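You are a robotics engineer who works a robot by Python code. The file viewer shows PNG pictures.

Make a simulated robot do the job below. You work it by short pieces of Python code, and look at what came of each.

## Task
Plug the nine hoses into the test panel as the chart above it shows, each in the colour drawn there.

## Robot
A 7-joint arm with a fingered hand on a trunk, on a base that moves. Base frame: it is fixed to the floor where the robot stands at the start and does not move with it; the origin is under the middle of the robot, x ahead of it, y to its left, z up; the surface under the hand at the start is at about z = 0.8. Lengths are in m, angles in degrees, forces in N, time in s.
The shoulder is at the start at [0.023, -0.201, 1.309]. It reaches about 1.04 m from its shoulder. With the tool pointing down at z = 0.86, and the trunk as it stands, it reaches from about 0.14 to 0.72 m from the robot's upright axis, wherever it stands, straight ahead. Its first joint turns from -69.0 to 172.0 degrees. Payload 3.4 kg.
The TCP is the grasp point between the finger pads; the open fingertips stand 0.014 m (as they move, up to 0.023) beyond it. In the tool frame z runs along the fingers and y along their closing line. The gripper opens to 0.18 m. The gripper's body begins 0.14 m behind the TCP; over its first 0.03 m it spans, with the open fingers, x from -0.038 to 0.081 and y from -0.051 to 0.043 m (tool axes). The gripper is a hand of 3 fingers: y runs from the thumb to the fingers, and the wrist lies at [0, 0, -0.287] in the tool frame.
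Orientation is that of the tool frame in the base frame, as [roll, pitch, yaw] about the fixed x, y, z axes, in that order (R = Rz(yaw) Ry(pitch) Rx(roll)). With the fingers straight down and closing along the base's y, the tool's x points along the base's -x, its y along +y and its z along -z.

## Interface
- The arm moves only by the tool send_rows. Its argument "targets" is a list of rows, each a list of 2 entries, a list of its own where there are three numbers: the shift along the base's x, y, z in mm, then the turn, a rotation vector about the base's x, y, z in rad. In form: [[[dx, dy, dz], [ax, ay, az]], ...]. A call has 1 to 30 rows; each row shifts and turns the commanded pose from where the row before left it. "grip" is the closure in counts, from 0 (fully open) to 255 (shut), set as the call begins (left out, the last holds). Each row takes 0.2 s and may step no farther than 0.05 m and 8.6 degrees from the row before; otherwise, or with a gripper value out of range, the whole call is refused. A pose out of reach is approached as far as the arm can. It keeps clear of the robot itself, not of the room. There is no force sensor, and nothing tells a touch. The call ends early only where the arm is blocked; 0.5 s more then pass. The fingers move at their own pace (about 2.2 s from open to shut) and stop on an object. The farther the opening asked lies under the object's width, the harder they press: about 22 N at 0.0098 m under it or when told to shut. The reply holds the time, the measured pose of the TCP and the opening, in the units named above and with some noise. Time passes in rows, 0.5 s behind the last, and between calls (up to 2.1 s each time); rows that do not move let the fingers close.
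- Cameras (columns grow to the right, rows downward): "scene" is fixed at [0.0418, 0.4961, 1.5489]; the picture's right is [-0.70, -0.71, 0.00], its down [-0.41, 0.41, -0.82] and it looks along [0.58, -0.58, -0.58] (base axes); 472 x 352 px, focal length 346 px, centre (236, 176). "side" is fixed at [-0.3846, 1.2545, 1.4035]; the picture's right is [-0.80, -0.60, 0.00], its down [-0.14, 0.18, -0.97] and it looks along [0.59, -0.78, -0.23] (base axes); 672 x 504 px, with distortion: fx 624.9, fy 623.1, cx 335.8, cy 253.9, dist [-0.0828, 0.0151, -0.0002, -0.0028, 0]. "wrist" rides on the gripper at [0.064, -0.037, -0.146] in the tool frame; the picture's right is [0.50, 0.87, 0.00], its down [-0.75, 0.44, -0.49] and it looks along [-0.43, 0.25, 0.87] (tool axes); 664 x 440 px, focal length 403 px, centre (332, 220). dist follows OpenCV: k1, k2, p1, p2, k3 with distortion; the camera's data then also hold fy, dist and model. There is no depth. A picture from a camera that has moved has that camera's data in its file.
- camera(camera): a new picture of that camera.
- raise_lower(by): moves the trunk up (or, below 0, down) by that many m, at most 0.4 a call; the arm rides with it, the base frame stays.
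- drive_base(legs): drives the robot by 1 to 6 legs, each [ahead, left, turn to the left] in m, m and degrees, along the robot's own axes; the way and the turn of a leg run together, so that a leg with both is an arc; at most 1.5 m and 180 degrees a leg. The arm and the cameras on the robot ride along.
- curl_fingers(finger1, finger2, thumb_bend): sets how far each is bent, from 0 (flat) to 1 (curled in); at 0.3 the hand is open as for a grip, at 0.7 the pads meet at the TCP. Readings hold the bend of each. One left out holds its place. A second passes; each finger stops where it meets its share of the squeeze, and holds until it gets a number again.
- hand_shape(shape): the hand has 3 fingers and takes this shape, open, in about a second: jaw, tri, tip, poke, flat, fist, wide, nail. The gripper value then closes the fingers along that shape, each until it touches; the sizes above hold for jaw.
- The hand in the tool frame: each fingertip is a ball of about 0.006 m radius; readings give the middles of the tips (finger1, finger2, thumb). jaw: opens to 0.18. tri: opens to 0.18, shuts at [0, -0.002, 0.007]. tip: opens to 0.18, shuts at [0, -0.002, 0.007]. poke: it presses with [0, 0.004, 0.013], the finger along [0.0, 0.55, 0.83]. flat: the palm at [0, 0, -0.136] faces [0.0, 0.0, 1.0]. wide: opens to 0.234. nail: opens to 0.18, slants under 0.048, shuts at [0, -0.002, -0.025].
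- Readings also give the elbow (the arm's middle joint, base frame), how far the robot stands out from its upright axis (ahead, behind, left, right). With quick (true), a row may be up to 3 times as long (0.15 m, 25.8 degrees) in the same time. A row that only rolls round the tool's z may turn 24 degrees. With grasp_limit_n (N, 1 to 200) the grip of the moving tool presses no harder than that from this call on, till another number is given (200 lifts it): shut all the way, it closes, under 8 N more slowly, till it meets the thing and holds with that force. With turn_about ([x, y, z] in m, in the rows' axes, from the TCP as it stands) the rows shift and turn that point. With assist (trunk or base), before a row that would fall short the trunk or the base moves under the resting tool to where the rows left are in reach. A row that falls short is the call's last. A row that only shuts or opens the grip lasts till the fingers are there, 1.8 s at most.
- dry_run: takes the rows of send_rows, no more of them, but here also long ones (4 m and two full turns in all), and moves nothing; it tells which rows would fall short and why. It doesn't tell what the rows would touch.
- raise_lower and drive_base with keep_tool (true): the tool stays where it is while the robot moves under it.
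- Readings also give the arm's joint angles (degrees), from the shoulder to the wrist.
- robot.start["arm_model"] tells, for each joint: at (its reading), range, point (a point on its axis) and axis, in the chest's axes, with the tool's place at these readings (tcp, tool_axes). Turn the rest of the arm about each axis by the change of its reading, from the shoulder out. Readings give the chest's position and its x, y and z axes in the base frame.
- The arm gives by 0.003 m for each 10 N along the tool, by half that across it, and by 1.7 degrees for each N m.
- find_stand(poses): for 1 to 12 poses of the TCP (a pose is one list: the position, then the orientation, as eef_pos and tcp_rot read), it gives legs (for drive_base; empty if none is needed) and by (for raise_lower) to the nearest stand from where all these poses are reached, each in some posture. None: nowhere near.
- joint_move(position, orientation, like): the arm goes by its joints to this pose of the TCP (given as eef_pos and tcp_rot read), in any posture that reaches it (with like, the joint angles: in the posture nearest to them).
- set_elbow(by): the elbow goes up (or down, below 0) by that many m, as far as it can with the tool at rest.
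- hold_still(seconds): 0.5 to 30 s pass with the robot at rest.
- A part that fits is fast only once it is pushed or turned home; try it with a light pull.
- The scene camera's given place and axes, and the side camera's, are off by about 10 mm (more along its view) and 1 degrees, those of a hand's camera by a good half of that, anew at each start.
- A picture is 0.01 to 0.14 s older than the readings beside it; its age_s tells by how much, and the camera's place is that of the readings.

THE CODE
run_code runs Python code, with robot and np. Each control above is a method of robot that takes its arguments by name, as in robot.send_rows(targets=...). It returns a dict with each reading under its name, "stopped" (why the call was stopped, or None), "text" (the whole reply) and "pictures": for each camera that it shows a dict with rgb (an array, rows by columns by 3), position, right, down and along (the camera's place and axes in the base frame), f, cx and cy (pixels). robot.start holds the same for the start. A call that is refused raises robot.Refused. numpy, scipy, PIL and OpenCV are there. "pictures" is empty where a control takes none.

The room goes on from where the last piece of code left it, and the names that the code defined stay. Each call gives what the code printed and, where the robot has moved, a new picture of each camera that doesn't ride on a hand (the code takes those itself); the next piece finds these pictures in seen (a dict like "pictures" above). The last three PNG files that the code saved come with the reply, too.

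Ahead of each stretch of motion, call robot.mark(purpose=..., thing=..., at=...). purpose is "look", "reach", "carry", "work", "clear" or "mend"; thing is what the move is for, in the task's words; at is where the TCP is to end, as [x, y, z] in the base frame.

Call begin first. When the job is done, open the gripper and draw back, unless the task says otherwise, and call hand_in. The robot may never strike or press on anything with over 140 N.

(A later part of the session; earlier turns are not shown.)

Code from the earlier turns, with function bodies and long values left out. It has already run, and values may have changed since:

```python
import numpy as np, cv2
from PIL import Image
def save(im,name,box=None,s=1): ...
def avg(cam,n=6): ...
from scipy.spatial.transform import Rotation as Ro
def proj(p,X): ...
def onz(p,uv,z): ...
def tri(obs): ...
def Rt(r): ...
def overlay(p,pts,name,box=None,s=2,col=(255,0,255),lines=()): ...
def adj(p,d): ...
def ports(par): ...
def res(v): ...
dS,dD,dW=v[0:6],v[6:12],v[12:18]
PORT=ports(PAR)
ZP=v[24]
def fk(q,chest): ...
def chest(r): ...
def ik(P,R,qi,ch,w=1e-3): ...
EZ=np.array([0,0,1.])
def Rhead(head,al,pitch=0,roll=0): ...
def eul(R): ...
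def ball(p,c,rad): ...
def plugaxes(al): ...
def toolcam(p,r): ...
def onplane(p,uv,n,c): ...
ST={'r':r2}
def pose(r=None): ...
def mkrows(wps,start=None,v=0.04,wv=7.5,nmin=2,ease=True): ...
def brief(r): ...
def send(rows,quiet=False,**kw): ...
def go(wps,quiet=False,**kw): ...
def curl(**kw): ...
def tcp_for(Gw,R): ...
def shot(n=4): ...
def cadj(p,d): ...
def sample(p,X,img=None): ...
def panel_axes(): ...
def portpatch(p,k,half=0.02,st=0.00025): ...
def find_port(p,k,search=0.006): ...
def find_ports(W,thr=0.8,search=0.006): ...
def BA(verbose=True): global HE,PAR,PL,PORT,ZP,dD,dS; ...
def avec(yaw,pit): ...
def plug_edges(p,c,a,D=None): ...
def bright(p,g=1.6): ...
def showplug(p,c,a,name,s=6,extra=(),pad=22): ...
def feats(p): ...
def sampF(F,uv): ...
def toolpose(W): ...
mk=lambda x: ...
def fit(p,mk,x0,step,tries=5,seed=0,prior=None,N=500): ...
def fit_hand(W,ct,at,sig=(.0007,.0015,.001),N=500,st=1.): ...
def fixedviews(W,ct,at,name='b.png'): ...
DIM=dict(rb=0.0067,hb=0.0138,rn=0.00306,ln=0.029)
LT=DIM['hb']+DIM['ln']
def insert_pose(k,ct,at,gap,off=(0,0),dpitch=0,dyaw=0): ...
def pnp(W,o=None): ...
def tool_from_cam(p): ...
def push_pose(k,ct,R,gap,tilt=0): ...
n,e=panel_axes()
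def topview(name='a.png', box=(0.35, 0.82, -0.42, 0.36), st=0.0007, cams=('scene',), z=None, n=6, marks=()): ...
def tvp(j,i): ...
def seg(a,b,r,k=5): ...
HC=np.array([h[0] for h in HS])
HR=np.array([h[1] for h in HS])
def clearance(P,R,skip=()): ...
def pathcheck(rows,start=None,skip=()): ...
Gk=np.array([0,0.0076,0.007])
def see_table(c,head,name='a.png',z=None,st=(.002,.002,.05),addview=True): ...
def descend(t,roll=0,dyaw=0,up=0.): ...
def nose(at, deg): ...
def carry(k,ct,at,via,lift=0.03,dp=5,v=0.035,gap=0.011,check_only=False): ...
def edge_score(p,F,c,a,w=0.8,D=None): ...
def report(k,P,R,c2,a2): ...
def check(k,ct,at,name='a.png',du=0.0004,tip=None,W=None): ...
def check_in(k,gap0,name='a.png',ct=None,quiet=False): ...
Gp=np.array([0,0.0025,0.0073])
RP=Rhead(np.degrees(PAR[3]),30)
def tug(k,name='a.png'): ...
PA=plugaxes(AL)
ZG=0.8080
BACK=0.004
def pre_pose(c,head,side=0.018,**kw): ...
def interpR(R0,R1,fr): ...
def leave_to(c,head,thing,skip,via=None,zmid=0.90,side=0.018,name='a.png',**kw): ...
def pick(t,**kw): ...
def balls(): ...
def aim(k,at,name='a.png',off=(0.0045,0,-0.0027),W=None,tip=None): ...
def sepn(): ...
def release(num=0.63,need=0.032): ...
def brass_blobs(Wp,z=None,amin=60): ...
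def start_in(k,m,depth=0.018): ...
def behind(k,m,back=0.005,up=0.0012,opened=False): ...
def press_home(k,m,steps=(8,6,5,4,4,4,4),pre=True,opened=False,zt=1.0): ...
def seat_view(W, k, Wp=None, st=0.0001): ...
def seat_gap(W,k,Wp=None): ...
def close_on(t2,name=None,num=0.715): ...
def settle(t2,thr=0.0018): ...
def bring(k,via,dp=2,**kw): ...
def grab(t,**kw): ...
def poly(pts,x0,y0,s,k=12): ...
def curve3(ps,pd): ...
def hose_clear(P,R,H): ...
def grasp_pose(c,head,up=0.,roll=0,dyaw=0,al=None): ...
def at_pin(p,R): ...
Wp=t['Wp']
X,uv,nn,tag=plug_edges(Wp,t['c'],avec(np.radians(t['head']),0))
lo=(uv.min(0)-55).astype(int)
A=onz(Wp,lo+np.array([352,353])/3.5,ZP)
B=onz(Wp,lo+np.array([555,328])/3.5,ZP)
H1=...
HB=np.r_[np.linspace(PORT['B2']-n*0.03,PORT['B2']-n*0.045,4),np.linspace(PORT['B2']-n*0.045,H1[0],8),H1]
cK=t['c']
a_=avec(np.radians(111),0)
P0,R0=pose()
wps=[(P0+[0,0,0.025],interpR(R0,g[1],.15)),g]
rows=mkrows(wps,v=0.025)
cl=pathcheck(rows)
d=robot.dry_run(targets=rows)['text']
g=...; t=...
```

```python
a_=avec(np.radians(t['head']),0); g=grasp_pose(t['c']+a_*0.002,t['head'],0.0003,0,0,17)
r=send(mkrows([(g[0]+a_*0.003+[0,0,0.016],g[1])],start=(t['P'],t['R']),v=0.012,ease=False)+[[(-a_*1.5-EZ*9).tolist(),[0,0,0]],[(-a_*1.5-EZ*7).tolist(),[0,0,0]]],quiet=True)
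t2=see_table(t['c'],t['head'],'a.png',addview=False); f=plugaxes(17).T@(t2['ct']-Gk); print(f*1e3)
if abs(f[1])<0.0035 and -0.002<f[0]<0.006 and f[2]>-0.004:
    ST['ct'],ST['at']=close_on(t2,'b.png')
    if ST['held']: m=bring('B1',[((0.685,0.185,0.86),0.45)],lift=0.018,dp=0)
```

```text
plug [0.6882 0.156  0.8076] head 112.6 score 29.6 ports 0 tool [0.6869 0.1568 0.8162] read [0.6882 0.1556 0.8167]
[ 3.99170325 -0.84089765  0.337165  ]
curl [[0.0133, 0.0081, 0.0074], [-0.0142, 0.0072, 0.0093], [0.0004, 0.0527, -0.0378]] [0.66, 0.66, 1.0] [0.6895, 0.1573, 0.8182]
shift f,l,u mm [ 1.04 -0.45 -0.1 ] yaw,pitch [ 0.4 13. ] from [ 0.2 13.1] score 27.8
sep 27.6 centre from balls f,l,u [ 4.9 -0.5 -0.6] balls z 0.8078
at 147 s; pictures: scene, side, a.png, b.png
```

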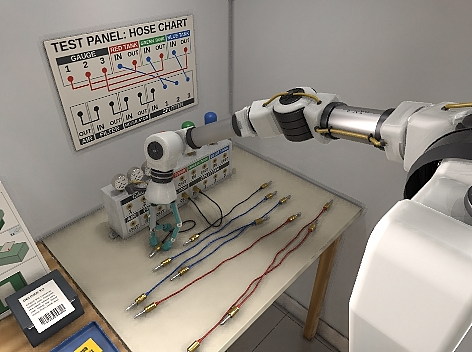

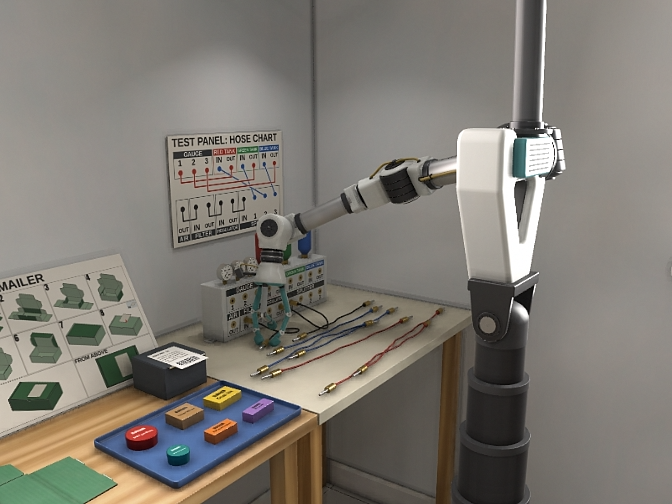

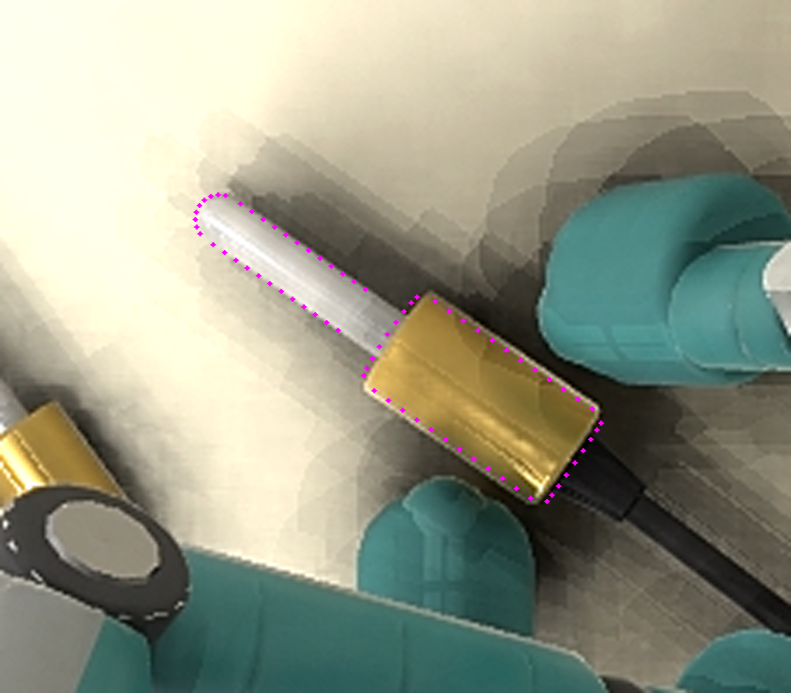

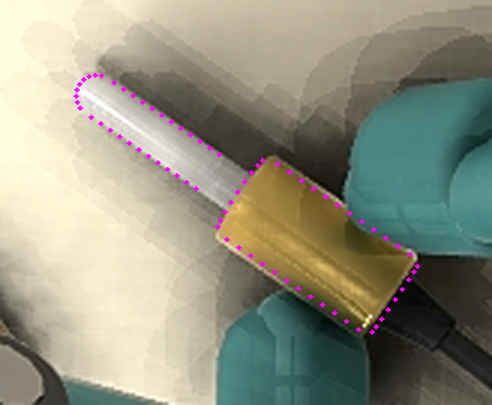

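```python
import inspect
print(ST.keys())
print(pose())
```

```text
dict_keys(['r', 'thing', 'held', 'ct', 'at', 'off'])
(array([0.6895, 0.1573, 0.8182]), array([[ 9.25209718e-01,  3.63260780e-01, -1.09674896e-01],
       [ 3.79456160e-01, -8.85721303e-01,  2.67415027e-01],
       [ 6.93889390e-18, -2.89031797e-01, -9.57319498e-01]]))
at 147 s; pictures: none, as the robot has not moved
```

```python
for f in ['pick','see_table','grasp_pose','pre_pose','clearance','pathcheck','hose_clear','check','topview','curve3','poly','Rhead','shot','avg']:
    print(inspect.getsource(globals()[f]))
W=shot(5); save(bright(W,1.5) if False else W['rgb'],'a.png')
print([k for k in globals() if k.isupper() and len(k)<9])
```

```text
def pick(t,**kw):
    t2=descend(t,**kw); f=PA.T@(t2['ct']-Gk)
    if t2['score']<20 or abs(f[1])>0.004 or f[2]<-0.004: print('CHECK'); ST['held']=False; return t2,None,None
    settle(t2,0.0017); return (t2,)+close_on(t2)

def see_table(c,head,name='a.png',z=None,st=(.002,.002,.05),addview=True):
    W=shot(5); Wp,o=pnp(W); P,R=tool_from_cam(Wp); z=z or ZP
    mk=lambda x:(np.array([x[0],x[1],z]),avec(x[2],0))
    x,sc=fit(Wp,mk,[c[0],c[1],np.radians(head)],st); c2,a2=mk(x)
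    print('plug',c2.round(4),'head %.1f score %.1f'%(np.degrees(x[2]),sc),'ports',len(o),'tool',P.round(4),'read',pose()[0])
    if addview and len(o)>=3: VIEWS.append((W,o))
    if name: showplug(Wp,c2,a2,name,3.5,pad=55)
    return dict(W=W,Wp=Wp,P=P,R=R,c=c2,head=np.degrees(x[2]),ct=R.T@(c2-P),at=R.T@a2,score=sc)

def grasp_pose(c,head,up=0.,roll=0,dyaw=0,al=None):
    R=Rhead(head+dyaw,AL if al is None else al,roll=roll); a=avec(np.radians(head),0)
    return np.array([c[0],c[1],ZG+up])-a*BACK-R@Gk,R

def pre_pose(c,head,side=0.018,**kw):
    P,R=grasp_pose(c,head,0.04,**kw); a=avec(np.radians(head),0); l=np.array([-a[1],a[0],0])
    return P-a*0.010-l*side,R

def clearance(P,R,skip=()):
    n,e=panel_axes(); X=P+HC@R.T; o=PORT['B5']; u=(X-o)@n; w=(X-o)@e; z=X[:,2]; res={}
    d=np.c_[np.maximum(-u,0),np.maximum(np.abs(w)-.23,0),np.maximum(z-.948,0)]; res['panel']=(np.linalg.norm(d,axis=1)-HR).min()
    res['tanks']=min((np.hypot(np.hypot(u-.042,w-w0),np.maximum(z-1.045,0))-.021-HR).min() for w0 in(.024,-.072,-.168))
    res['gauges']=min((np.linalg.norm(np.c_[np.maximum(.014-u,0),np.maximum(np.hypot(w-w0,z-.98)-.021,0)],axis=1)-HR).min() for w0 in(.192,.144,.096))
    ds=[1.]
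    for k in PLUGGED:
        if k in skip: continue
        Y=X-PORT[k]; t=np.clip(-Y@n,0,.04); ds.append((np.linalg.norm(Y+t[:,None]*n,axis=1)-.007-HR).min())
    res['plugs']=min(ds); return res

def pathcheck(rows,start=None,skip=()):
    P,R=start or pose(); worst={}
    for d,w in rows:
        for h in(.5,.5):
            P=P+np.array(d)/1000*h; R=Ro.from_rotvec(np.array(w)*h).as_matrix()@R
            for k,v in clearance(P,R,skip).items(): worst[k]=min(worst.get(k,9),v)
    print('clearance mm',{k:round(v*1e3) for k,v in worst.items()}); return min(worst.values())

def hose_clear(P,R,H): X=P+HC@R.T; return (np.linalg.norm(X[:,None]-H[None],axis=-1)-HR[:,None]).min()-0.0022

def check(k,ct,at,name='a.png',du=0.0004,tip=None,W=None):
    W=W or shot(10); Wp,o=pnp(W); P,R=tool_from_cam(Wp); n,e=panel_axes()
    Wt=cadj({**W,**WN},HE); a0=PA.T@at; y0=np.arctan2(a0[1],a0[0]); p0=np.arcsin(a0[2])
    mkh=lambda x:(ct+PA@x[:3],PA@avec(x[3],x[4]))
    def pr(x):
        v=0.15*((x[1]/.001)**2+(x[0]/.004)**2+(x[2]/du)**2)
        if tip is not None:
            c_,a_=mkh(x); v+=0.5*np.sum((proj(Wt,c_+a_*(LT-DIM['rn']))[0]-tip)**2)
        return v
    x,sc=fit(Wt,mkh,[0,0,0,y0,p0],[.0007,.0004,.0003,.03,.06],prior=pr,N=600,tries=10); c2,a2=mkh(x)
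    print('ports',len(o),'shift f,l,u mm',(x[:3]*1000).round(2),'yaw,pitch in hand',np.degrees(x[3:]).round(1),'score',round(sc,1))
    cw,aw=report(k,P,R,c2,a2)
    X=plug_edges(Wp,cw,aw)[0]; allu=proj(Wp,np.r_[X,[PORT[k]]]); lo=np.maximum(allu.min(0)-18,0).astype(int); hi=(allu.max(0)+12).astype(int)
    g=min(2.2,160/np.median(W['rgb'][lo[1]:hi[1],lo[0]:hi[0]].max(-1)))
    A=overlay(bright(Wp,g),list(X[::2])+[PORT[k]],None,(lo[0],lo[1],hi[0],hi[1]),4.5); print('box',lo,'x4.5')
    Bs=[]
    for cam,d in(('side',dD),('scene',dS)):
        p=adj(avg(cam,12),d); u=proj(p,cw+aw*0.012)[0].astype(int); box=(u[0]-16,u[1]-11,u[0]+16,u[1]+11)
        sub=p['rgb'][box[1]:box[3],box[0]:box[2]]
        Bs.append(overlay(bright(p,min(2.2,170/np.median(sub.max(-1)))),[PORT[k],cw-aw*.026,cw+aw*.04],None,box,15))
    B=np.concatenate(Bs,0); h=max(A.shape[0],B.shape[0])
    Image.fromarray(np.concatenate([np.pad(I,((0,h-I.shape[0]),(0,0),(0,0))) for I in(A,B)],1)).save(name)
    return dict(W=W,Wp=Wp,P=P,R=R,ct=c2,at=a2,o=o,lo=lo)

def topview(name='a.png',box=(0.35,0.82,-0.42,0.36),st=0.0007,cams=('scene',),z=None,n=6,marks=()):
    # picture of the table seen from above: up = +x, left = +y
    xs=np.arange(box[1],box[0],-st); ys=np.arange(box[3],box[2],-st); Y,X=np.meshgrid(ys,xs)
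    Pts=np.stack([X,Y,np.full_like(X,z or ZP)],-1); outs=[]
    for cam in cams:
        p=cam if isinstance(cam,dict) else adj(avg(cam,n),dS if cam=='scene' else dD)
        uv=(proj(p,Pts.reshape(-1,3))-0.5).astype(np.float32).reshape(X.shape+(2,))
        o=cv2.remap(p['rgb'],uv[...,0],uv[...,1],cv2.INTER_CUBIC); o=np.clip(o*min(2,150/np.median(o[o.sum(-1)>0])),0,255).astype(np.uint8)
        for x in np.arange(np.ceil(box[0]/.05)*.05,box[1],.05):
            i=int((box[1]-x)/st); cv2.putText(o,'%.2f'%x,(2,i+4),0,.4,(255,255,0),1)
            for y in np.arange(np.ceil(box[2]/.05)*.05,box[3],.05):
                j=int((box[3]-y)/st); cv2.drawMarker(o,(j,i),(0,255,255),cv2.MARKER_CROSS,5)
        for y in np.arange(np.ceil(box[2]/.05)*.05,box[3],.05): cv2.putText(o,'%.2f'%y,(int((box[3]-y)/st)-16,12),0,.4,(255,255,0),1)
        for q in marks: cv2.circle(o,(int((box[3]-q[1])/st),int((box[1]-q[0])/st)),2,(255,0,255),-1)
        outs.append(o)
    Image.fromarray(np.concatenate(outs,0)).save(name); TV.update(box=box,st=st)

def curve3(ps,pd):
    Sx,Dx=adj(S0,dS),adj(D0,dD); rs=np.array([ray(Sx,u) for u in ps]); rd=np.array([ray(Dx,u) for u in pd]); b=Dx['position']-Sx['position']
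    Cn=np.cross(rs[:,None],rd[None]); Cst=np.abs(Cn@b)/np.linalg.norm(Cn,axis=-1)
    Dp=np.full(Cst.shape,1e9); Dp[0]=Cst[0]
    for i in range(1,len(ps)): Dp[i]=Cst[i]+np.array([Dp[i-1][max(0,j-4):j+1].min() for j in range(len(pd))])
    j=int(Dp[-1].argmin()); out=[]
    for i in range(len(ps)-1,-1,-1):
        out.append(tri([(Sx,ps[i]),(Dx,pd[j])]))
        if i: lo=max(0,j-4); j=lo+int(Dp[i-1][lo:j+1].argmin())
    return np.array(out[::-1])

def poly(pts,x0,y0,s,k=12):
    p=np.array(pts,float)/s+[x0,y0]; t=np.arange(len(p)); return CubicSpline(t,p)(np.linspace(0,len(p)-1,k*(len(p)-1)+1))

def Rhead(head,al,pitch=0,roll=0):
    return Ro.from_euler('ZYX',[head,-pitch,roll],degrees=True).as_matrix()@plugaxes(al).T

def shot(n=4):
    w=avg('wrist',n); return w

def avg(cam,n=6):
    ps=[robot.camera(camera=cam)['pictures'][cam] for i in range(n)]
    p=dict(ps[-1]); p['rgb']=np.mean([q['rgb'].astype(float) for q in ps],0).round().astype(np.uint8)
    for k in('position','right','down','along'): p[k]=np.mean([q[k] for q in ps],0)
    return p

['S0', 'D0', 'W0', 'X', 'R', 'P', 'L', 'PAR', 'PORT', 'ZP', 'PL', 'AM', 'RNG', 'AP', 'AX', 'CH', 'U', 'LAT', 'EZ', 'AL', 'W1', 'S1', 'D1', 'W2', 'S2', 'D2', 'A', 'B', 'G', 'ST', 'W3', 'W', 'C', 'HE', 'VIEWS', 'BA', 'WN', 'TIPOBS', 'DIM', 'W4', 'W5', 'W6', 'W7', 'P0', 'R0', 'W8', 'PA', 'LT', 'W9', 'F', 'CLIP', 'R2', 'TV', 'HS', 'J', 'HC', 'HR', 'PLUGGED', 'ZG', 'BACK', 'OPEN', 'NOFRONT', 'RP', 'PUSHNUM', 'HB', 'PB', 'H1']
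at 147 s; pictures: a.png
```

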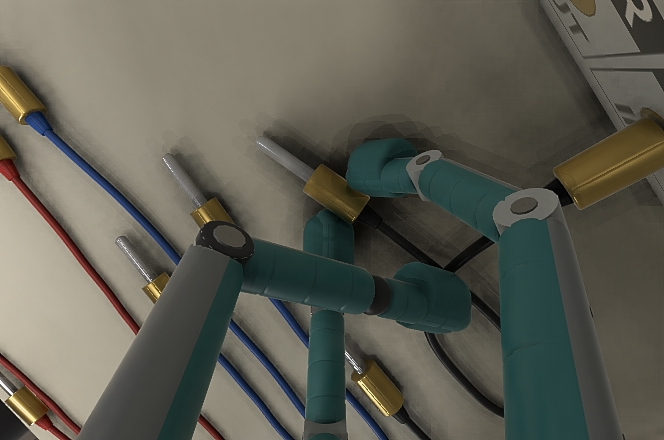

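```python
r=send([[[0,0,1.0],[0,0,0]]],quiet=True); print(r['fingertips'],r['bend'])
ST['ct'],ST['at']=close_on(t2,'b.png',num=0.73)
print(ST['held'],PA.T@ST['at'])
```

```text
[[0.0142, 0.0079, 0.0083], [-0.0137, 0.0082, 0.0095], [0.0004, 0.0527, -0.0378]] [0.65, 0.65, 1.0]
curl [[0.0109, 0.0031, 0.0077], [-0.012, 0.0043, 0.0079], [0.0004, 0.0527, -0.0378]] [0.68, 0.67, 1.0] [0.6884, 0.1562, 0.8177]
shift f,l,u mm [ 1.29 -0.15 -0.22] yaw,pitch [ 0.1 19.9] from [ 0.2 13.1] score 25.5
sep 22.9 centre from balls f,l,u [ 5.1 -0.1 -1.7] balls z 0.8088
True [0.94018975 0.00221627 0.34064398]
at 148 s; pictures: scene, side, b.png
```

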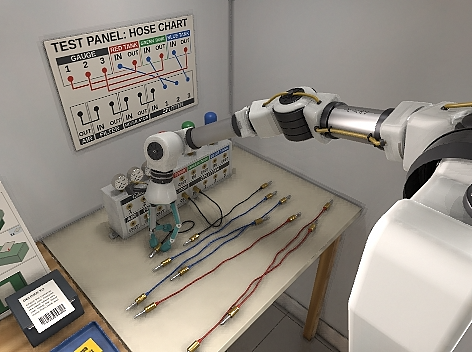

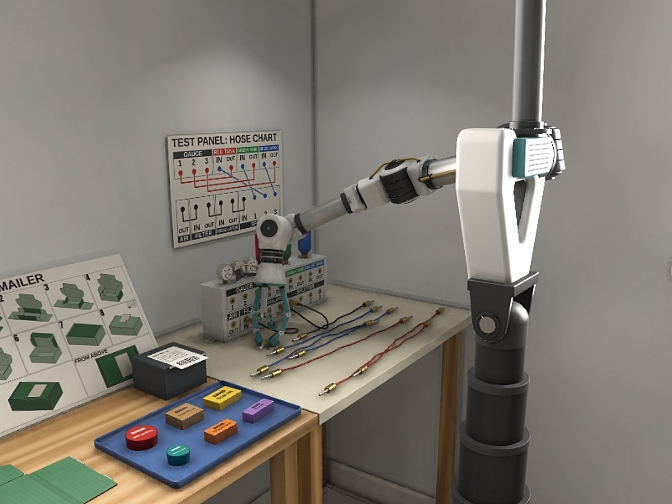

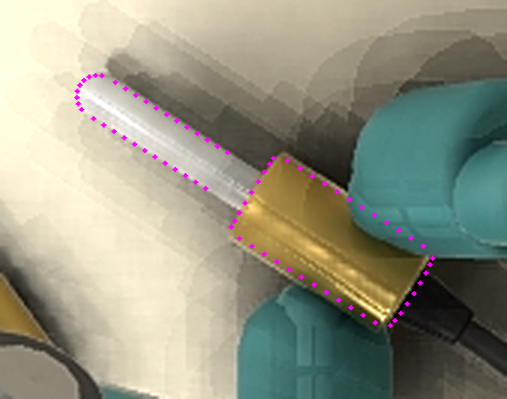

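```python
ST['at']=PA@avec(0,np.radians(15))
m=bring('B1',[((0.685,0.185,0.86),0.45)],lift=0.018,dp=0)
```

```text
clearance mm {'panel': 27, 'tanks': 81, 'gauges': 27, 'plugs': 7}
17 every row is in reach
t 152.4 pos [0.7349, 0.1724, 0.8505] rot [-164.9, 0.1, -88.1] stopped None 
  tips [[0.0109, 0.0031, 0.0077], [-0.0112, 0.0039, 0.0079], [0.0004, 0.0527, -0.0378]] [0.68, 0.67, 1.0] 
  q [93.2, 8.7, -126.1, 59.5, -81.0, 50.7, 49.8] elbow [0.4608, -0.0705, 1.3066]
ports 2 shift f,l,u mm [-0.8   0.8  -0.04] yaw,pitch in hand [ 5.  25.2] score 27.0
 tip n,e,z [-11.8   6.    5.6] centre e,z 2.5 -2.0 yaw 4.6 pitch 10.2
box [210 102] x4.5
at 152 s; pictures: scene, side, c.png
```

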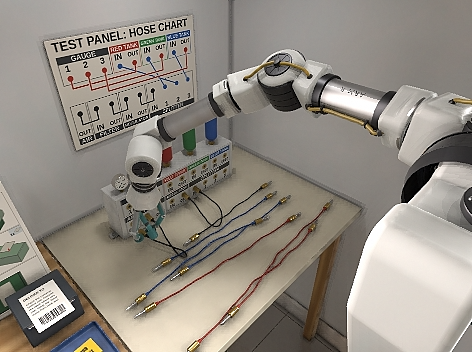

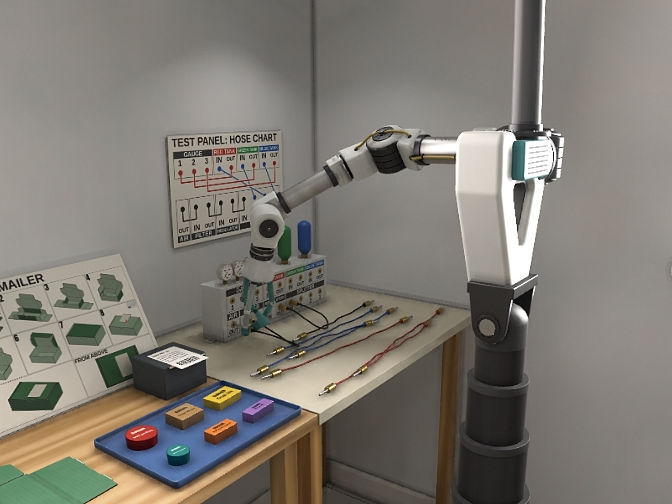

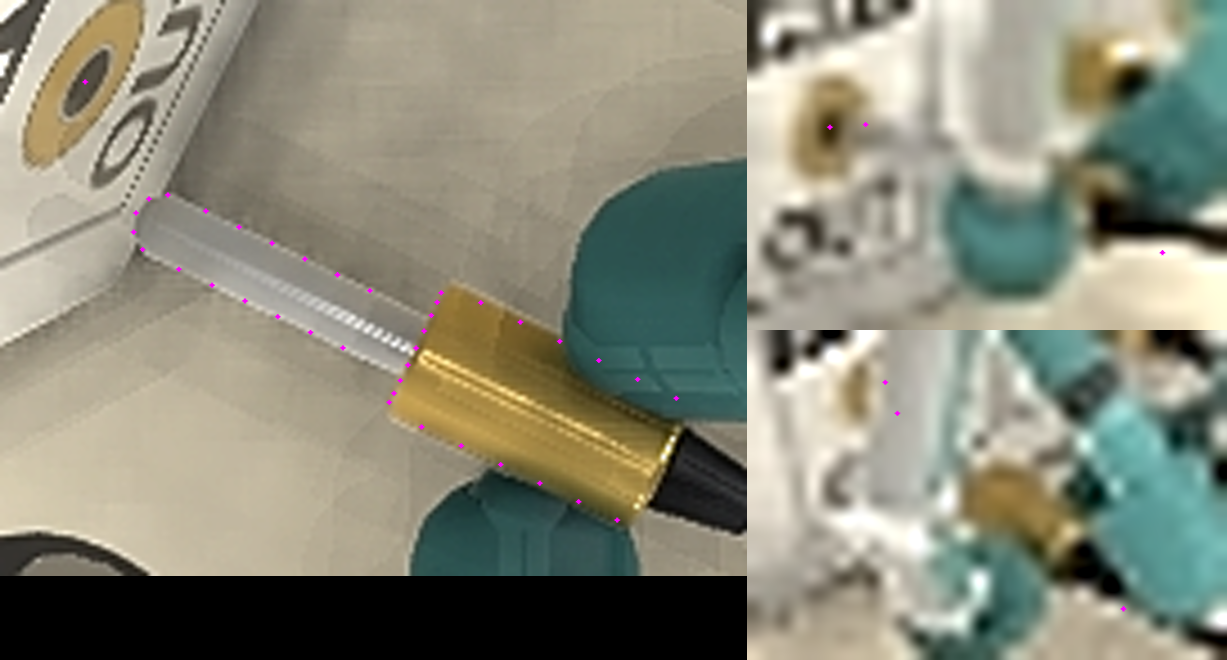

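```python
def insets(m,k,name='b.png',N=30,models=None,sc=22):
    Bs=[]
    models=models or [(m['P']+m['R']@m['ct'],m['R']@m['at'])]
    for cam,d in(('side',dD),('scene',dS)):
        p=adj(avg(cam,N),d); cw,aw=models[0]; u=proj(p,cw+aw*0.01)[0].astype(int); box=(u[0]-20,u[1]-12,u[0]+20,u[1]+12)
        sub=p['rgb'][box[1]:box[3],box[0]:box[2]]
        pts=[PORT[k]]
        for cw,aw in models: pts+=[cw+aw*t for t in(-.03,-.022,-.0138,.0138,.022,.03,.0405)]
        Bs.append(overlay(bright(p,min(2.0,150/np.median(sub.max(-1)))),pts,None,box,sc))
    Image.fromarray(np.concatenate(Bs,0)).save(name)
insets(m,'B1')
print(m['P'],pose()[0],m['o'])
save(m['W']['rgb'],'a.png')
```

```text
[0.73330967 0.17280171 0.85012135] [0.7349 0.1724 0.8505] {'T1': array([122.49427624, 151.86730884]), 'B1': array([228.98431342, 120.16220137])}
at 152 s; pictures: b.png, a.png
```

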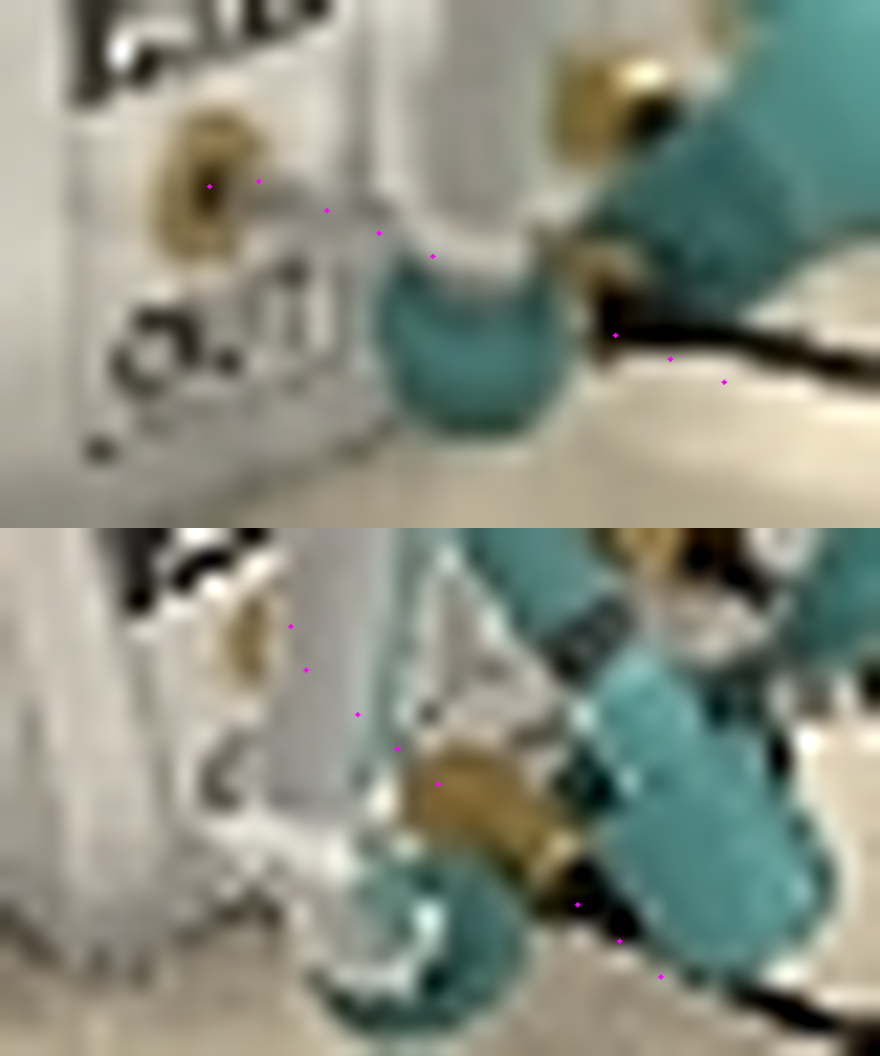

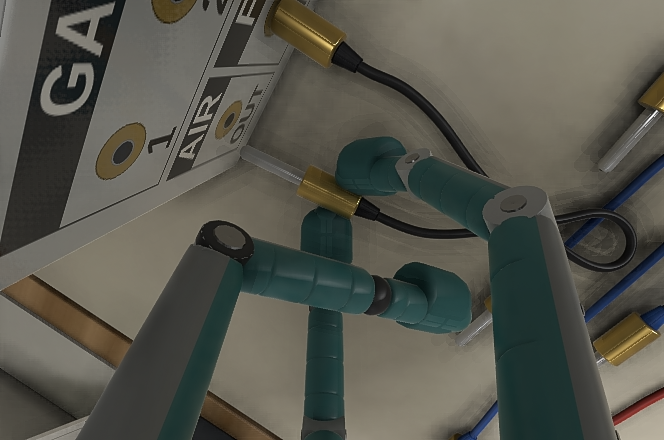

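```python
Dside=adj(avg('side',30),dD)
def refit(m,k,sidepts,name='a.png'):
    # sidepts: list of (t along axis, row offset in side px of true minus model, sigma px)
    P,R=m['P'],m['R']; Wp=m['Wp']; cw0,aw0=P+R@m['ct'],R@m['at']
    tg=[(t,proj(Dside,cw0+aw0*t)[0][1]+d,s) for t,d,s in sidepts]
    y0=np.arctan2(aw0[1],aw0[0]); p0=np.arcsin(aw0[2])
    mk=lambda x:(cw0+x[:3],avec(x[3],x[4]))
    def pr(x):
        c,a=mk(x); return sum(0.5*((proj(Dside,c+a*t)[0][1]-v)/s)**2 for t,v,s in tg)+0.15*((x[:3]@e)/.0015)**2
    x,sc=fit(Wp,mk,[0,0,0,y0,p0],[.0007,.0005,.001,.03,.06],prior=pr,N=600,tries=10); c,a=mk(x)
    c2,a2=R.T@(c-P),R.T@a; print('shift',(x[:3]*1e3).round(1),'score',round(sc,1),'resid',[round(proj(Dside,c+a*t)[0][1]-v,2) for t,v,s in tg]); report(k,P,R,c2,a2)
    print('centre from balls',(PA.T@(c2-balls())*1e3).round(1))
    showplug(Wp,c,a,name,4,extra=[PORT[k]],pad=20)
    return {**m,'ct':c2,'at':a2}
m1=refit(m,'B1',[(0.038,0.5,0.3),(-0.016,-0.8,0.2),(-0.022,-1.3,0.2)])
insets(m1,'B1')
```

```text
shift [-0.2 -0.6  1.4] score 25.4 resid [np.float64(-0.05), np.float64(-0.17), np.float64(0.17)]
 tip n,e,z [-11.7   6.5   4.2] centre e,z 1.9 -0.6 yaw 6.3 pitch 6.4
centre from balls [ 3.8  0.2 -0.5]
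at 152 s; pictures: a.png, b.png
```

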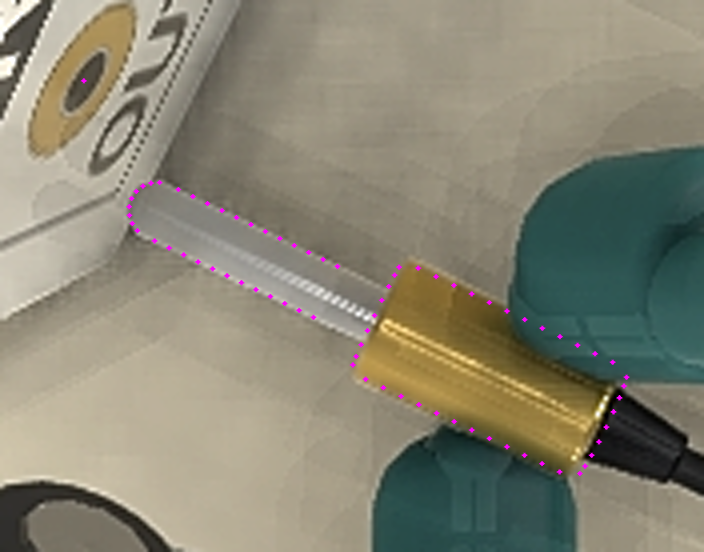

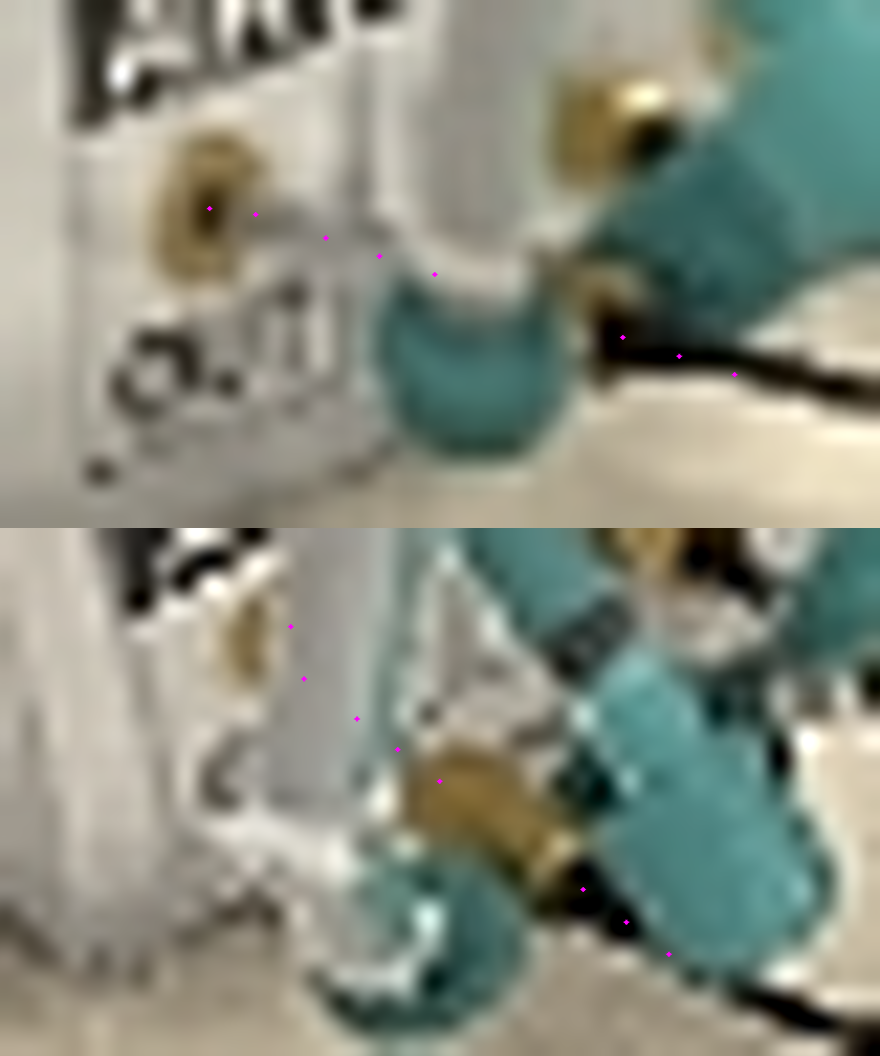

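```python
k='B1'; m=m1; ct,at=m['ct'],m['at']
for g,dp_ in((0.005,2),(-0.004,2),(-0.011,2),(-0.011,0),(-0.017,0),(-0.017,6)):
    w=insert_pose(k,ct,at,g,dpitch=dp_); print(g,dp_,{a:round(b*1e3) for a,b in clearance(*w).items()})
robot.mark(purpose='work',thing=ST['thing'],at=(PORT[k]+[-0.035,0,0.008]).round(3).tolist())
w1=insert_pose(k,ct,at,0.004,dpitch=2)
rows=mkrows([w1],start=(m['P'],m['R']),v=0.006,wv=3,ease=False)
if pathcheck(rows)>0.002:
    r=send(rows,quiet=True)
    m2=check(k,ct,at,'c.png',du=0.0002)
```

```text
0.005 2 {'panel': 19, 'tanks': 92, 'gauges': 40, 'plugs': 23}
-0.004 2 {'panel': 10, 'tanks': 86, 'gauges': 31, 'plugs': 18}
-0.011 2 {'panel': 3, 'tanks': 82, 'gauges': 24, 'plugs': 15}
-0.011 0 {'panel': 1, 'tanks': 78, 'gauges': 20, 'plugs': 15}
-0.017 0 {'panel': -5, 'tanks': 75, 'gauges': 14, 'plugs': 14}
-0.017 6 {'panel': 3, 'tanks': 85, 'gauges': 26, 'plugs': 11}
clearance mm {'panel': 17, 'tanks': 90, 'gauges': 38, 'plugs': 21}
ports 3 shift f,l,u mm [ 0.03 -0.09  0.08] yaw,pitch in hand [ 6.9 22.6] score 26.6
 tip n,e,z [-4.2 -0.3  2.8] centre e,z -0.4 0.4 yaw 0.2 pitch 3.3
box [215 126] x4.5
at 154 s; pictures: scene, side, c.png
```

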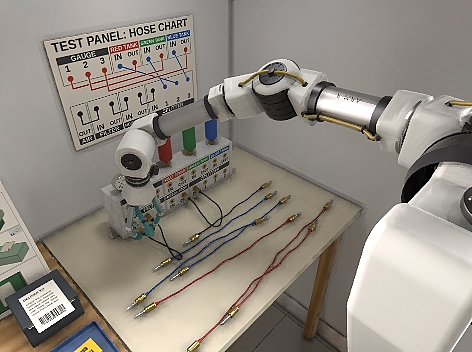

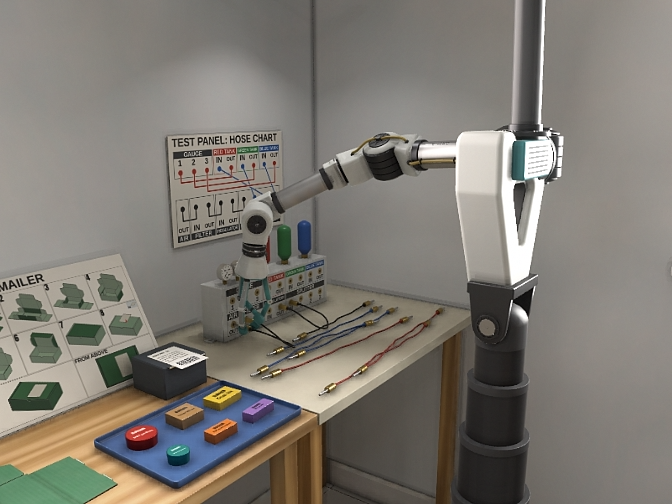

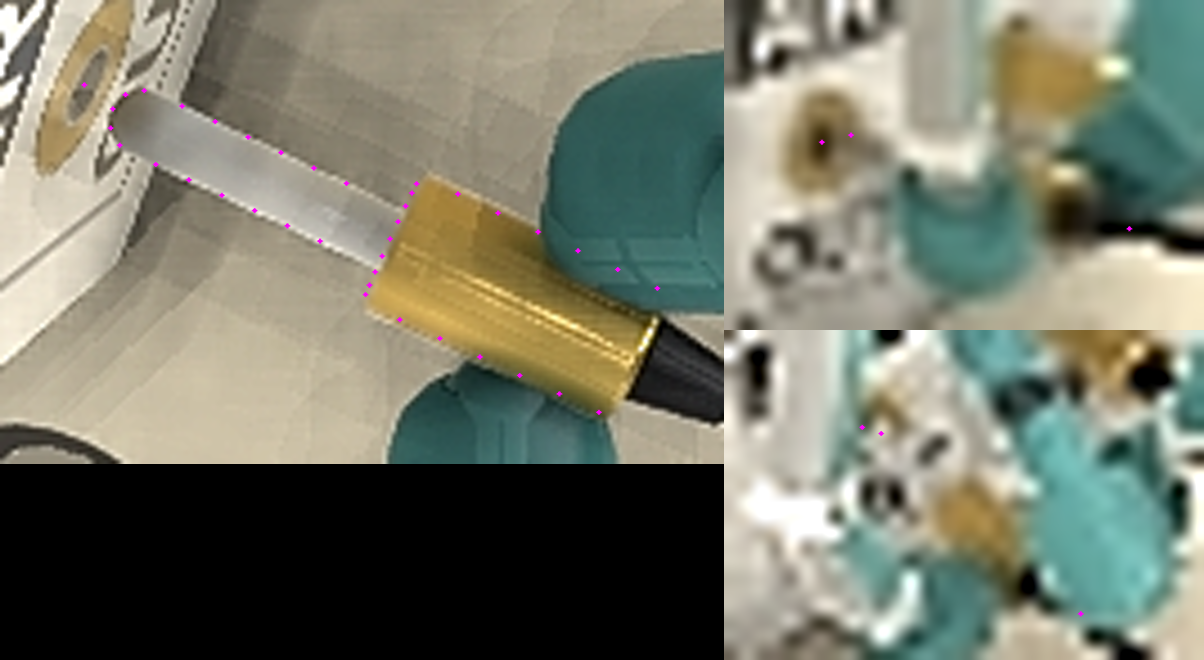

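```python
P,R=m2['P'],m2['R']
w1=(P+n*0.001-EZ*0.0022+e*0.0002,R)
w2=(w1[0]+n*0.008+EZ*0.0003,R)
bw=w2[0]+R@balls()
Rt=Ro.from_rotvec(-e*np.radians(4)).as_matrix()@R
w3=(bw+n*0.006+EZ*0.0012-Rt@balls(),Rt)
rows=mkrows([w1],start=(P,R),v=0.003,ease=False,nmin=1)+mkrows([w2],start=w1,v=0.003,ease=False)+mkrows([w3],start=w2,v=0.003,ease=False)
if pathcheck(rows)>0.002:
    r=send(rows,quiet=True); m3=check_in(k,0.018,'b.png'); print('hand err',((m3['P']-w3[0])*1e3).round(1),r['stopped'])
```

```text
Traceback (most recent call last):
  File "code99", line 8, in <module>
    if pathcheck(rows)>0.002:
       ~~~~~~~~~^^^^^^
  File "code44", line 22, in pathcheck
    P,R=start or pose(); worst={}
                 ~~~~^^
  File "code15", line 8, in pose
    r=r or ST['r']; return np.array(r['eef_pos']),Rt(r)
                                                  ~~^^^
TypeError: 'numpy.ndarray' object is not callable
at 154 s; pictures: none, as the robot has not moved
```

```python
def Rt(r): return Ro.from_euler('xyz',r['tcp_rot'],degrees=True).as_matrix()
print(np.degrees(Ro.from_matrix(pose()[1]@R.T).as_rotvec()))
if pathcheck(rows)>0.002:
    r=send(rows,quiet=True); m3=check_in(k,0.018,'b.png'); print('hand err',((m3['P']-w3[0])*1e3).round(1),r['stopped'])
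```

```text
[-0.04087216 -0.02140285  0.01740574]
clearance mm {'panel': 9, 'tanks': 85, 'gauges': 31, 'plugs': 15}
gap 19.7 yaw -1.3 pitch -0.3 sc 20 np 2 | balls from centre n,e,z [-3.2  0.3  2.3] | tips [[10.9, 3.1, 7.7], [-11.2, 3.9, 7.9]]
hand err [-1.3  0.9  1.2] None
at 156 s; pictures: scene, side, b.png
```

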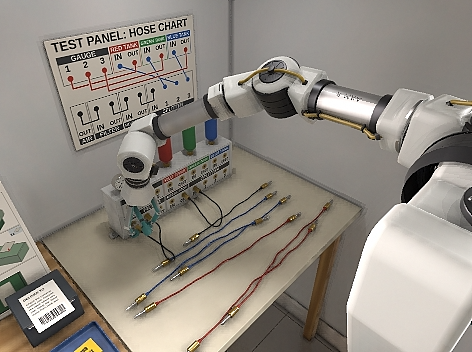

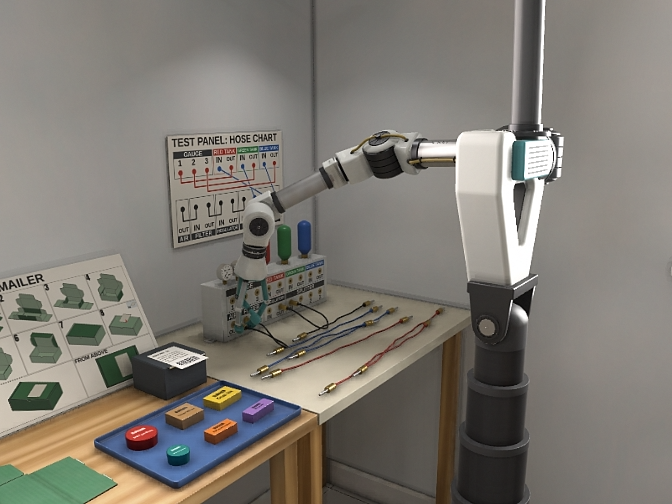

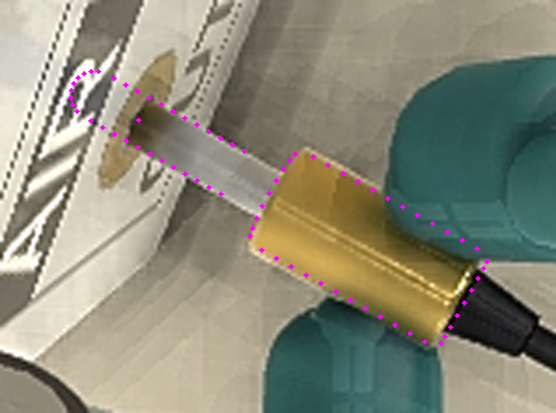

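```python
P,R=m3['P'],m3['R']; bw=P+R@balls()
Rn=Ro.from_rotvec(-e*np.radians(3)).as_matrix()@R
wa=(bw+n*0.001-EZ*0.0016-Rn@balls(),Rn)
send(mkrows([wa],start=(P,R),v=0.003,ease=False,nmin=1),quiet=True)
curl(finger1=0.76,finger2=0.76)
m4=check_in(k,0.019,'a.png')
if m4['gap']<0.021 and sepn()>0.018:
    rows=[[(n*2.8).tolist(),[0,0,0]]]*3
    if pathcheck(rows)>0.001:
        send(rows,quiet=True); m4=check_in(k,0.013,'b.png')
```

```text
curl [[0.0108, 0.0027, 0.0069], [-0.011, 0.0044, 0.0073], [0.0004, 0.0527, -0.0378]] [0.68, 0.68, 1.0] [0.7552, 0.1728, 0.8517]
gap 18.3 yaw -1.5 pitch 0.4 sc 19 np 3 | balls from centre n,e,z [-3.7  0.3  2.4] | tips [[10.8, 2.7, 6.9], [-11.0, 4.4, 7.3]]
clearance mm {'panel': 5, 'tanks': 90, 'gauges': 29, 'plugs': 13}
gap 12.0 yaw -0.8 pitch 0.1 sc 16 np 2 | balls from centre n,e,z [-3.   0.7  2. ] | tips [[10.8, 2.7, 6.9], [-11.1, 4.6, 7.4]]
at 158 s; pictures: scene, side, a.png, b.png
```

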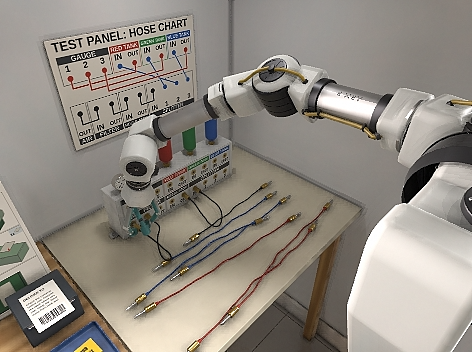

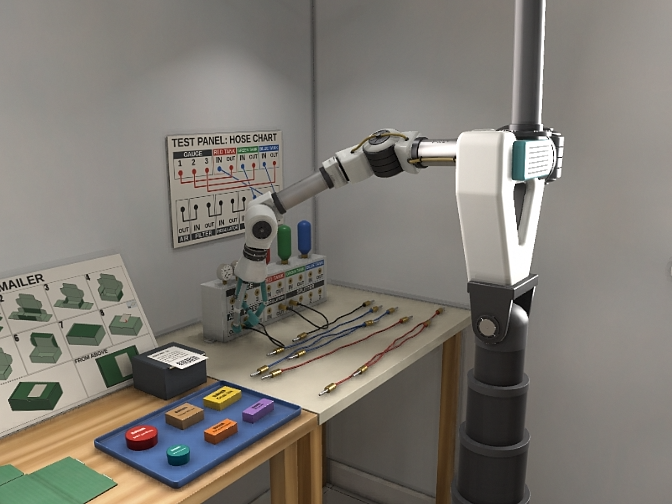

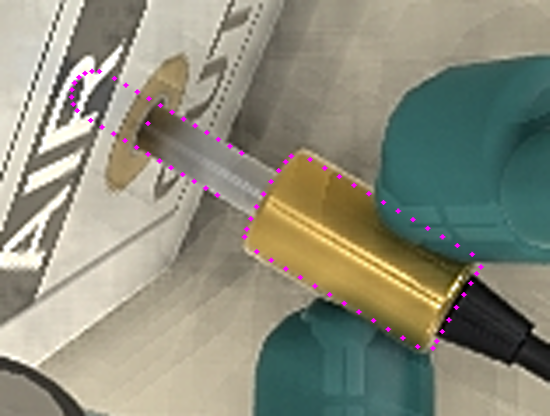

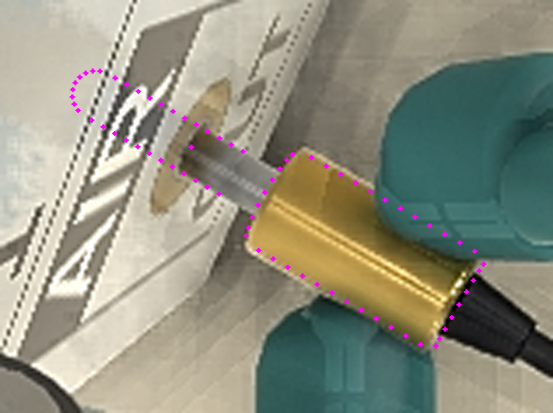

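```python
m5,ok=press_home(k,m4)
if m5: 
    print(seat_gap(m5['W'],k,m5['Wp'])); Image.fromarray(seat_view(m5['W'],k,m5['Wp'])).save('b.png')
```

```text
curl [[0.0204, 0.0118, 0.0059], [-0.0193, 0.0109, 0.0079], [0.0004, 0.0527, -0.0378]] [0.63, 0.63, 1.0] [0.7651, 0.1721, 0.8533]
gap 12.1 yaw 0.8 pitch 0.1 sc 19 np 1 | balls from centre n,e,z [-7.6  1.3  0.6] | tips [[20.4, 11.8, 5.9], [-19.3, 10.9, 7.9]]
behind err [ 0.5 -1.3 -1.3]
curl [[0.0076, 0.0042, 0.0079], [-0.0091, 0.0037, 0.0064], [0.0004, 0.0527, -0.0378]] [0.69, 0.69, 1.0] [0.7425, 0.1708, 0.848]
gap 12.0 yaw 0.0 pitch -0.2 sc 19 np 2 | balls from centre n,e,z [-21.3   1.   -1.4] | tips [[7.6, 4.2, 7.9], [-9.1, 3.7, 6.4]]
gap 11.6 yaw 0.1 pitch -0.1 sc 18 np 2 | balls from centre n,e,z [-17.4  -0.3  -1.9] | tips [[8.3, 7.0, 8.2], [-7.9, 8.1, 8.6]]
   cmd 9 z 2.4 lag 2.1 hand [ 6.8 -0.3  2.4] 
gap 10.8 yaw 0.7 pitch -0.3 sc 18 np 2 | balls from centre n,e,z [-15.7   2.9  -2.2] | tips [[8.2, 10.3, 6.9], [-12.2, 12.9, 10.4]]
   cmd 15 z 4.0 lag 2.3 hand [12.7  0.4  4.3] 
gap 9.6 yaw -2.5 pitch -0.1 sc 17 np 2 | balls from centre n,e,z [-12.4  -1.4  -1.2] | tips [[11.6, 5.6, 9.0], [-9.0, 12.3, 8.3]]
   cmd 20 z 5.6 lag 5.0 hand [14.9  1.1  3.9] 
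gap 9.4 yaw -2.3 pitch -0.1 sc 17 np 2 | balls from centre n,e,z [-12.7  -2.1  -2.6] | tips [[12.1, 7.1, 9.5], [-7.3, 11.8, 8.4]]
   cmd 24 z 7.2 lag 8.8 hand [15.1  1.3  3.1] 
gap 9.6 yaw 0.1 pitch 0.4 sc 8 np 2 | balls from centre n,e,z [ 7.8 -3.9 12.8] | tips [[6.0, 3.0, 7.9], [-3.2, 3.3, 4.5]]
   cmd 28 z 8.8 lag -3.2 hand [31.3 -1.7 12.8] 
CHECK
[ 5.7  5.4  5.3 -5.  -5. ]
at 167 s; pictures: scene, side, a.png, b.png
```

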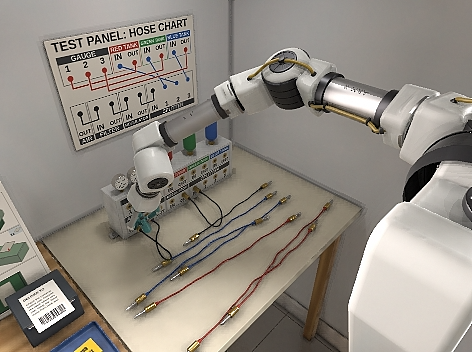

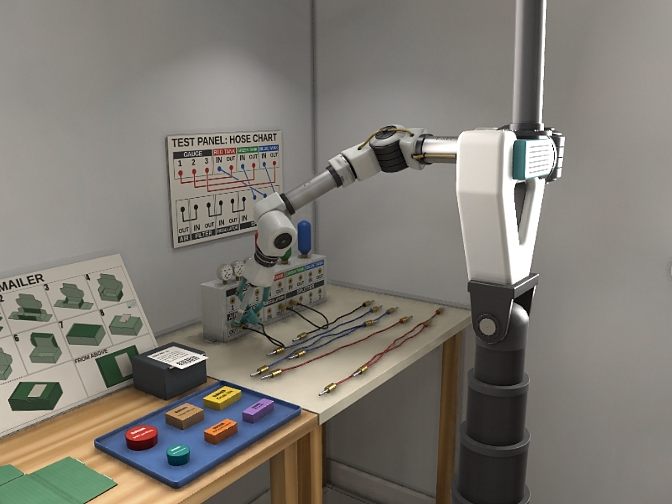

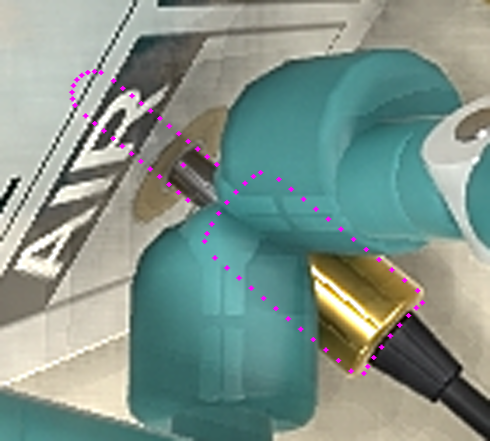

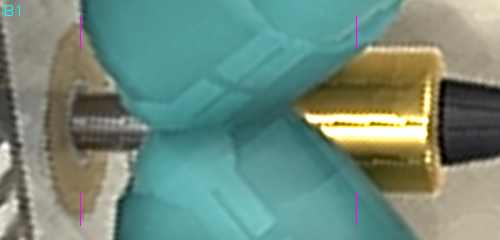

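```python
print(RP.round(3),Gp,Gk,PA.round(3),DIM,LT,ZG,BACK)
print('lean',np.degrees(np.arcsin(RP[:,2]@n)))
print(ST['r']['text'])
for al in (30,40,45,50,55,60):
    R_=Rhead(1.9,al); 
    for kk in('B1','B3','T1','T4'):
        P_=PORT[kk]-n*(0.0276+0.003)-R_@Gp
        X_=P_+HC@R_.T
        print(al,kk,{a:round(b*1e3) for a,b in clearance(P_,R_).items()},'table %.0f'%((X_[:,2]-HR).min()*1e3-801))
```

```text
[[ 0.034 -0.866  0.5  ]
 [-0.999 -0.029  0.017]
 [ 0.    -0.5   -0.866]] [0.     0.0025 0.0073] [0.     0.0076 0.007 ] [[ 0.    -1.     0.   ]
 [-0.866 -0.    -0.5  ]
 [ 0.5    0.    -0.866]] {'rb': 0.0067, 'hb': 0.0138, 'rn': 0.00306, 'ln': 0.029} 0.042800000000000005 0.808 0.004
lean 29.999999999999996
time_s: 167.1
eef_pos: [0.7744, 0.169, 0.8615]
tcp_rot: [-149.8, 0.0, -88.4]
gripper_width: 0.0536
shape: fingers
bend: [0.7, 0.71, 1.0]
fingertips: [[0.006, 0.003, 0.0079], [-0.0032, 0.0033, 0.0045], [0.0004, 0.0527, -0.0378]]
joint angles: [93.1, 10.1, -123.6, 65.9, -105.4, 45.2, 69.0]
elbow: [0.4564, -0.0763, 1.3035]
joints allow a turn about the tool's z of: [110.0, -240.0]
trunk travel left (down, up): [-0.415, 0.128]
robot x, y, heading: [0.049, 0.1661, 0.1]
stands out: [0.736, 0.279, 0.266, 0.333]
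chest position: [0.0573, 0.16, 1.3066]
chest axes: [[0.9999, -0.0001, -0.014], [0.0001, 1.0, 0.0033], [0.014, -0.0033, 0.9999]]
30 B1 {'panel': 26, 'tanks': 114, 'gauges': 54, 'plugs': 9} table 29
30 B3 {'panel': 26, 'tanks': 68, 'gauges': 54, 'plugs': 9} table 29
30 T1 {'panel': 30, 'tanks': 116, 'gauges': 40, 'plugs': 56} table 95
30 T4 {'panel': 30, 'tanks': 51, 'gauges': 47, 'plugs': 56} table 95
40 B1 {'panel': 30, 'tanks': 136, 'gauges': 66, 'plugs': 9} table 28
40 B3 {'panel': 30, 'tanks': 68, 'gauges': 66, 'plugs': 9} table 28
40 T1 {'panel': 30, 'tanks': 136, 'gauges': 54, 'plugs': 55} table 94
40 T4 {'panel': 30, 'tanks': 51, 'gauges': 59, 'plugs': 55} table 94
45 B1 {'panel': 29, 'tanks': 138, 'gauges': 73, 'plugs': 9} table 28
45 B3 {'panel': 29, 'tanks': 67, 'gauges': 73, 'plugs': 9} table 28
45 T1 {'panel': 29, 'tanks': 138, 'gauges': 60, 'plugs': 54} table 94
45 T4 {'panel': 29, 'tanks': 50, 'gauges': 65, 'plugs': 54} table 94
50 B1 {'panel': 29, 'tanks': 139, 'gauges': 79, 'plugs': 9} table 23
50 B3 {'panel': 29, 'tanks': 67, 'gauges': 79, 'plugs': 9} table 23
50 T1 {'panel': 29, 'tanks': 139, 'gauges': 67, 'plugs': 54} table 89
50 T4 {'panel': 29, 'tanks': 50, 'gauges': 71, 'plugs': 54} table 89
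55 B1 {'panel': 28, 'tanks': 139, 'gauges': 86, 'plugs': 9} table 18
55 B3 {'panel': 28, 'tanks': 67, 'gauges': 86, 'plugs': 9} table 18
55 T1 {'panel': 28, 'tanks': 139, 'gauges': 71, 'plugs': 53} table 84
55 T4 {'panel': 28, 'tanks': 49, 'gauges': 74, 'plugs': 53} table 84
60 B1 {'panel': 28, 'tanks': 139, 'gauges': 93, 'plugs': 9} table 12
60 B3 {'panel': 28, 'tanks': 66, 'gauges': 93, 'plugs': 9} table 12
60 T1 {'panel': 28, 'tanks': 139, 'gauges': 71, 'plugs': 52} table 78
60 T4 {'panel': 28, 'tanks': 49, 'gauges': 74, 'plugs': 52} table 78
at 167 s; pictures: none, as the robot has not moved
```

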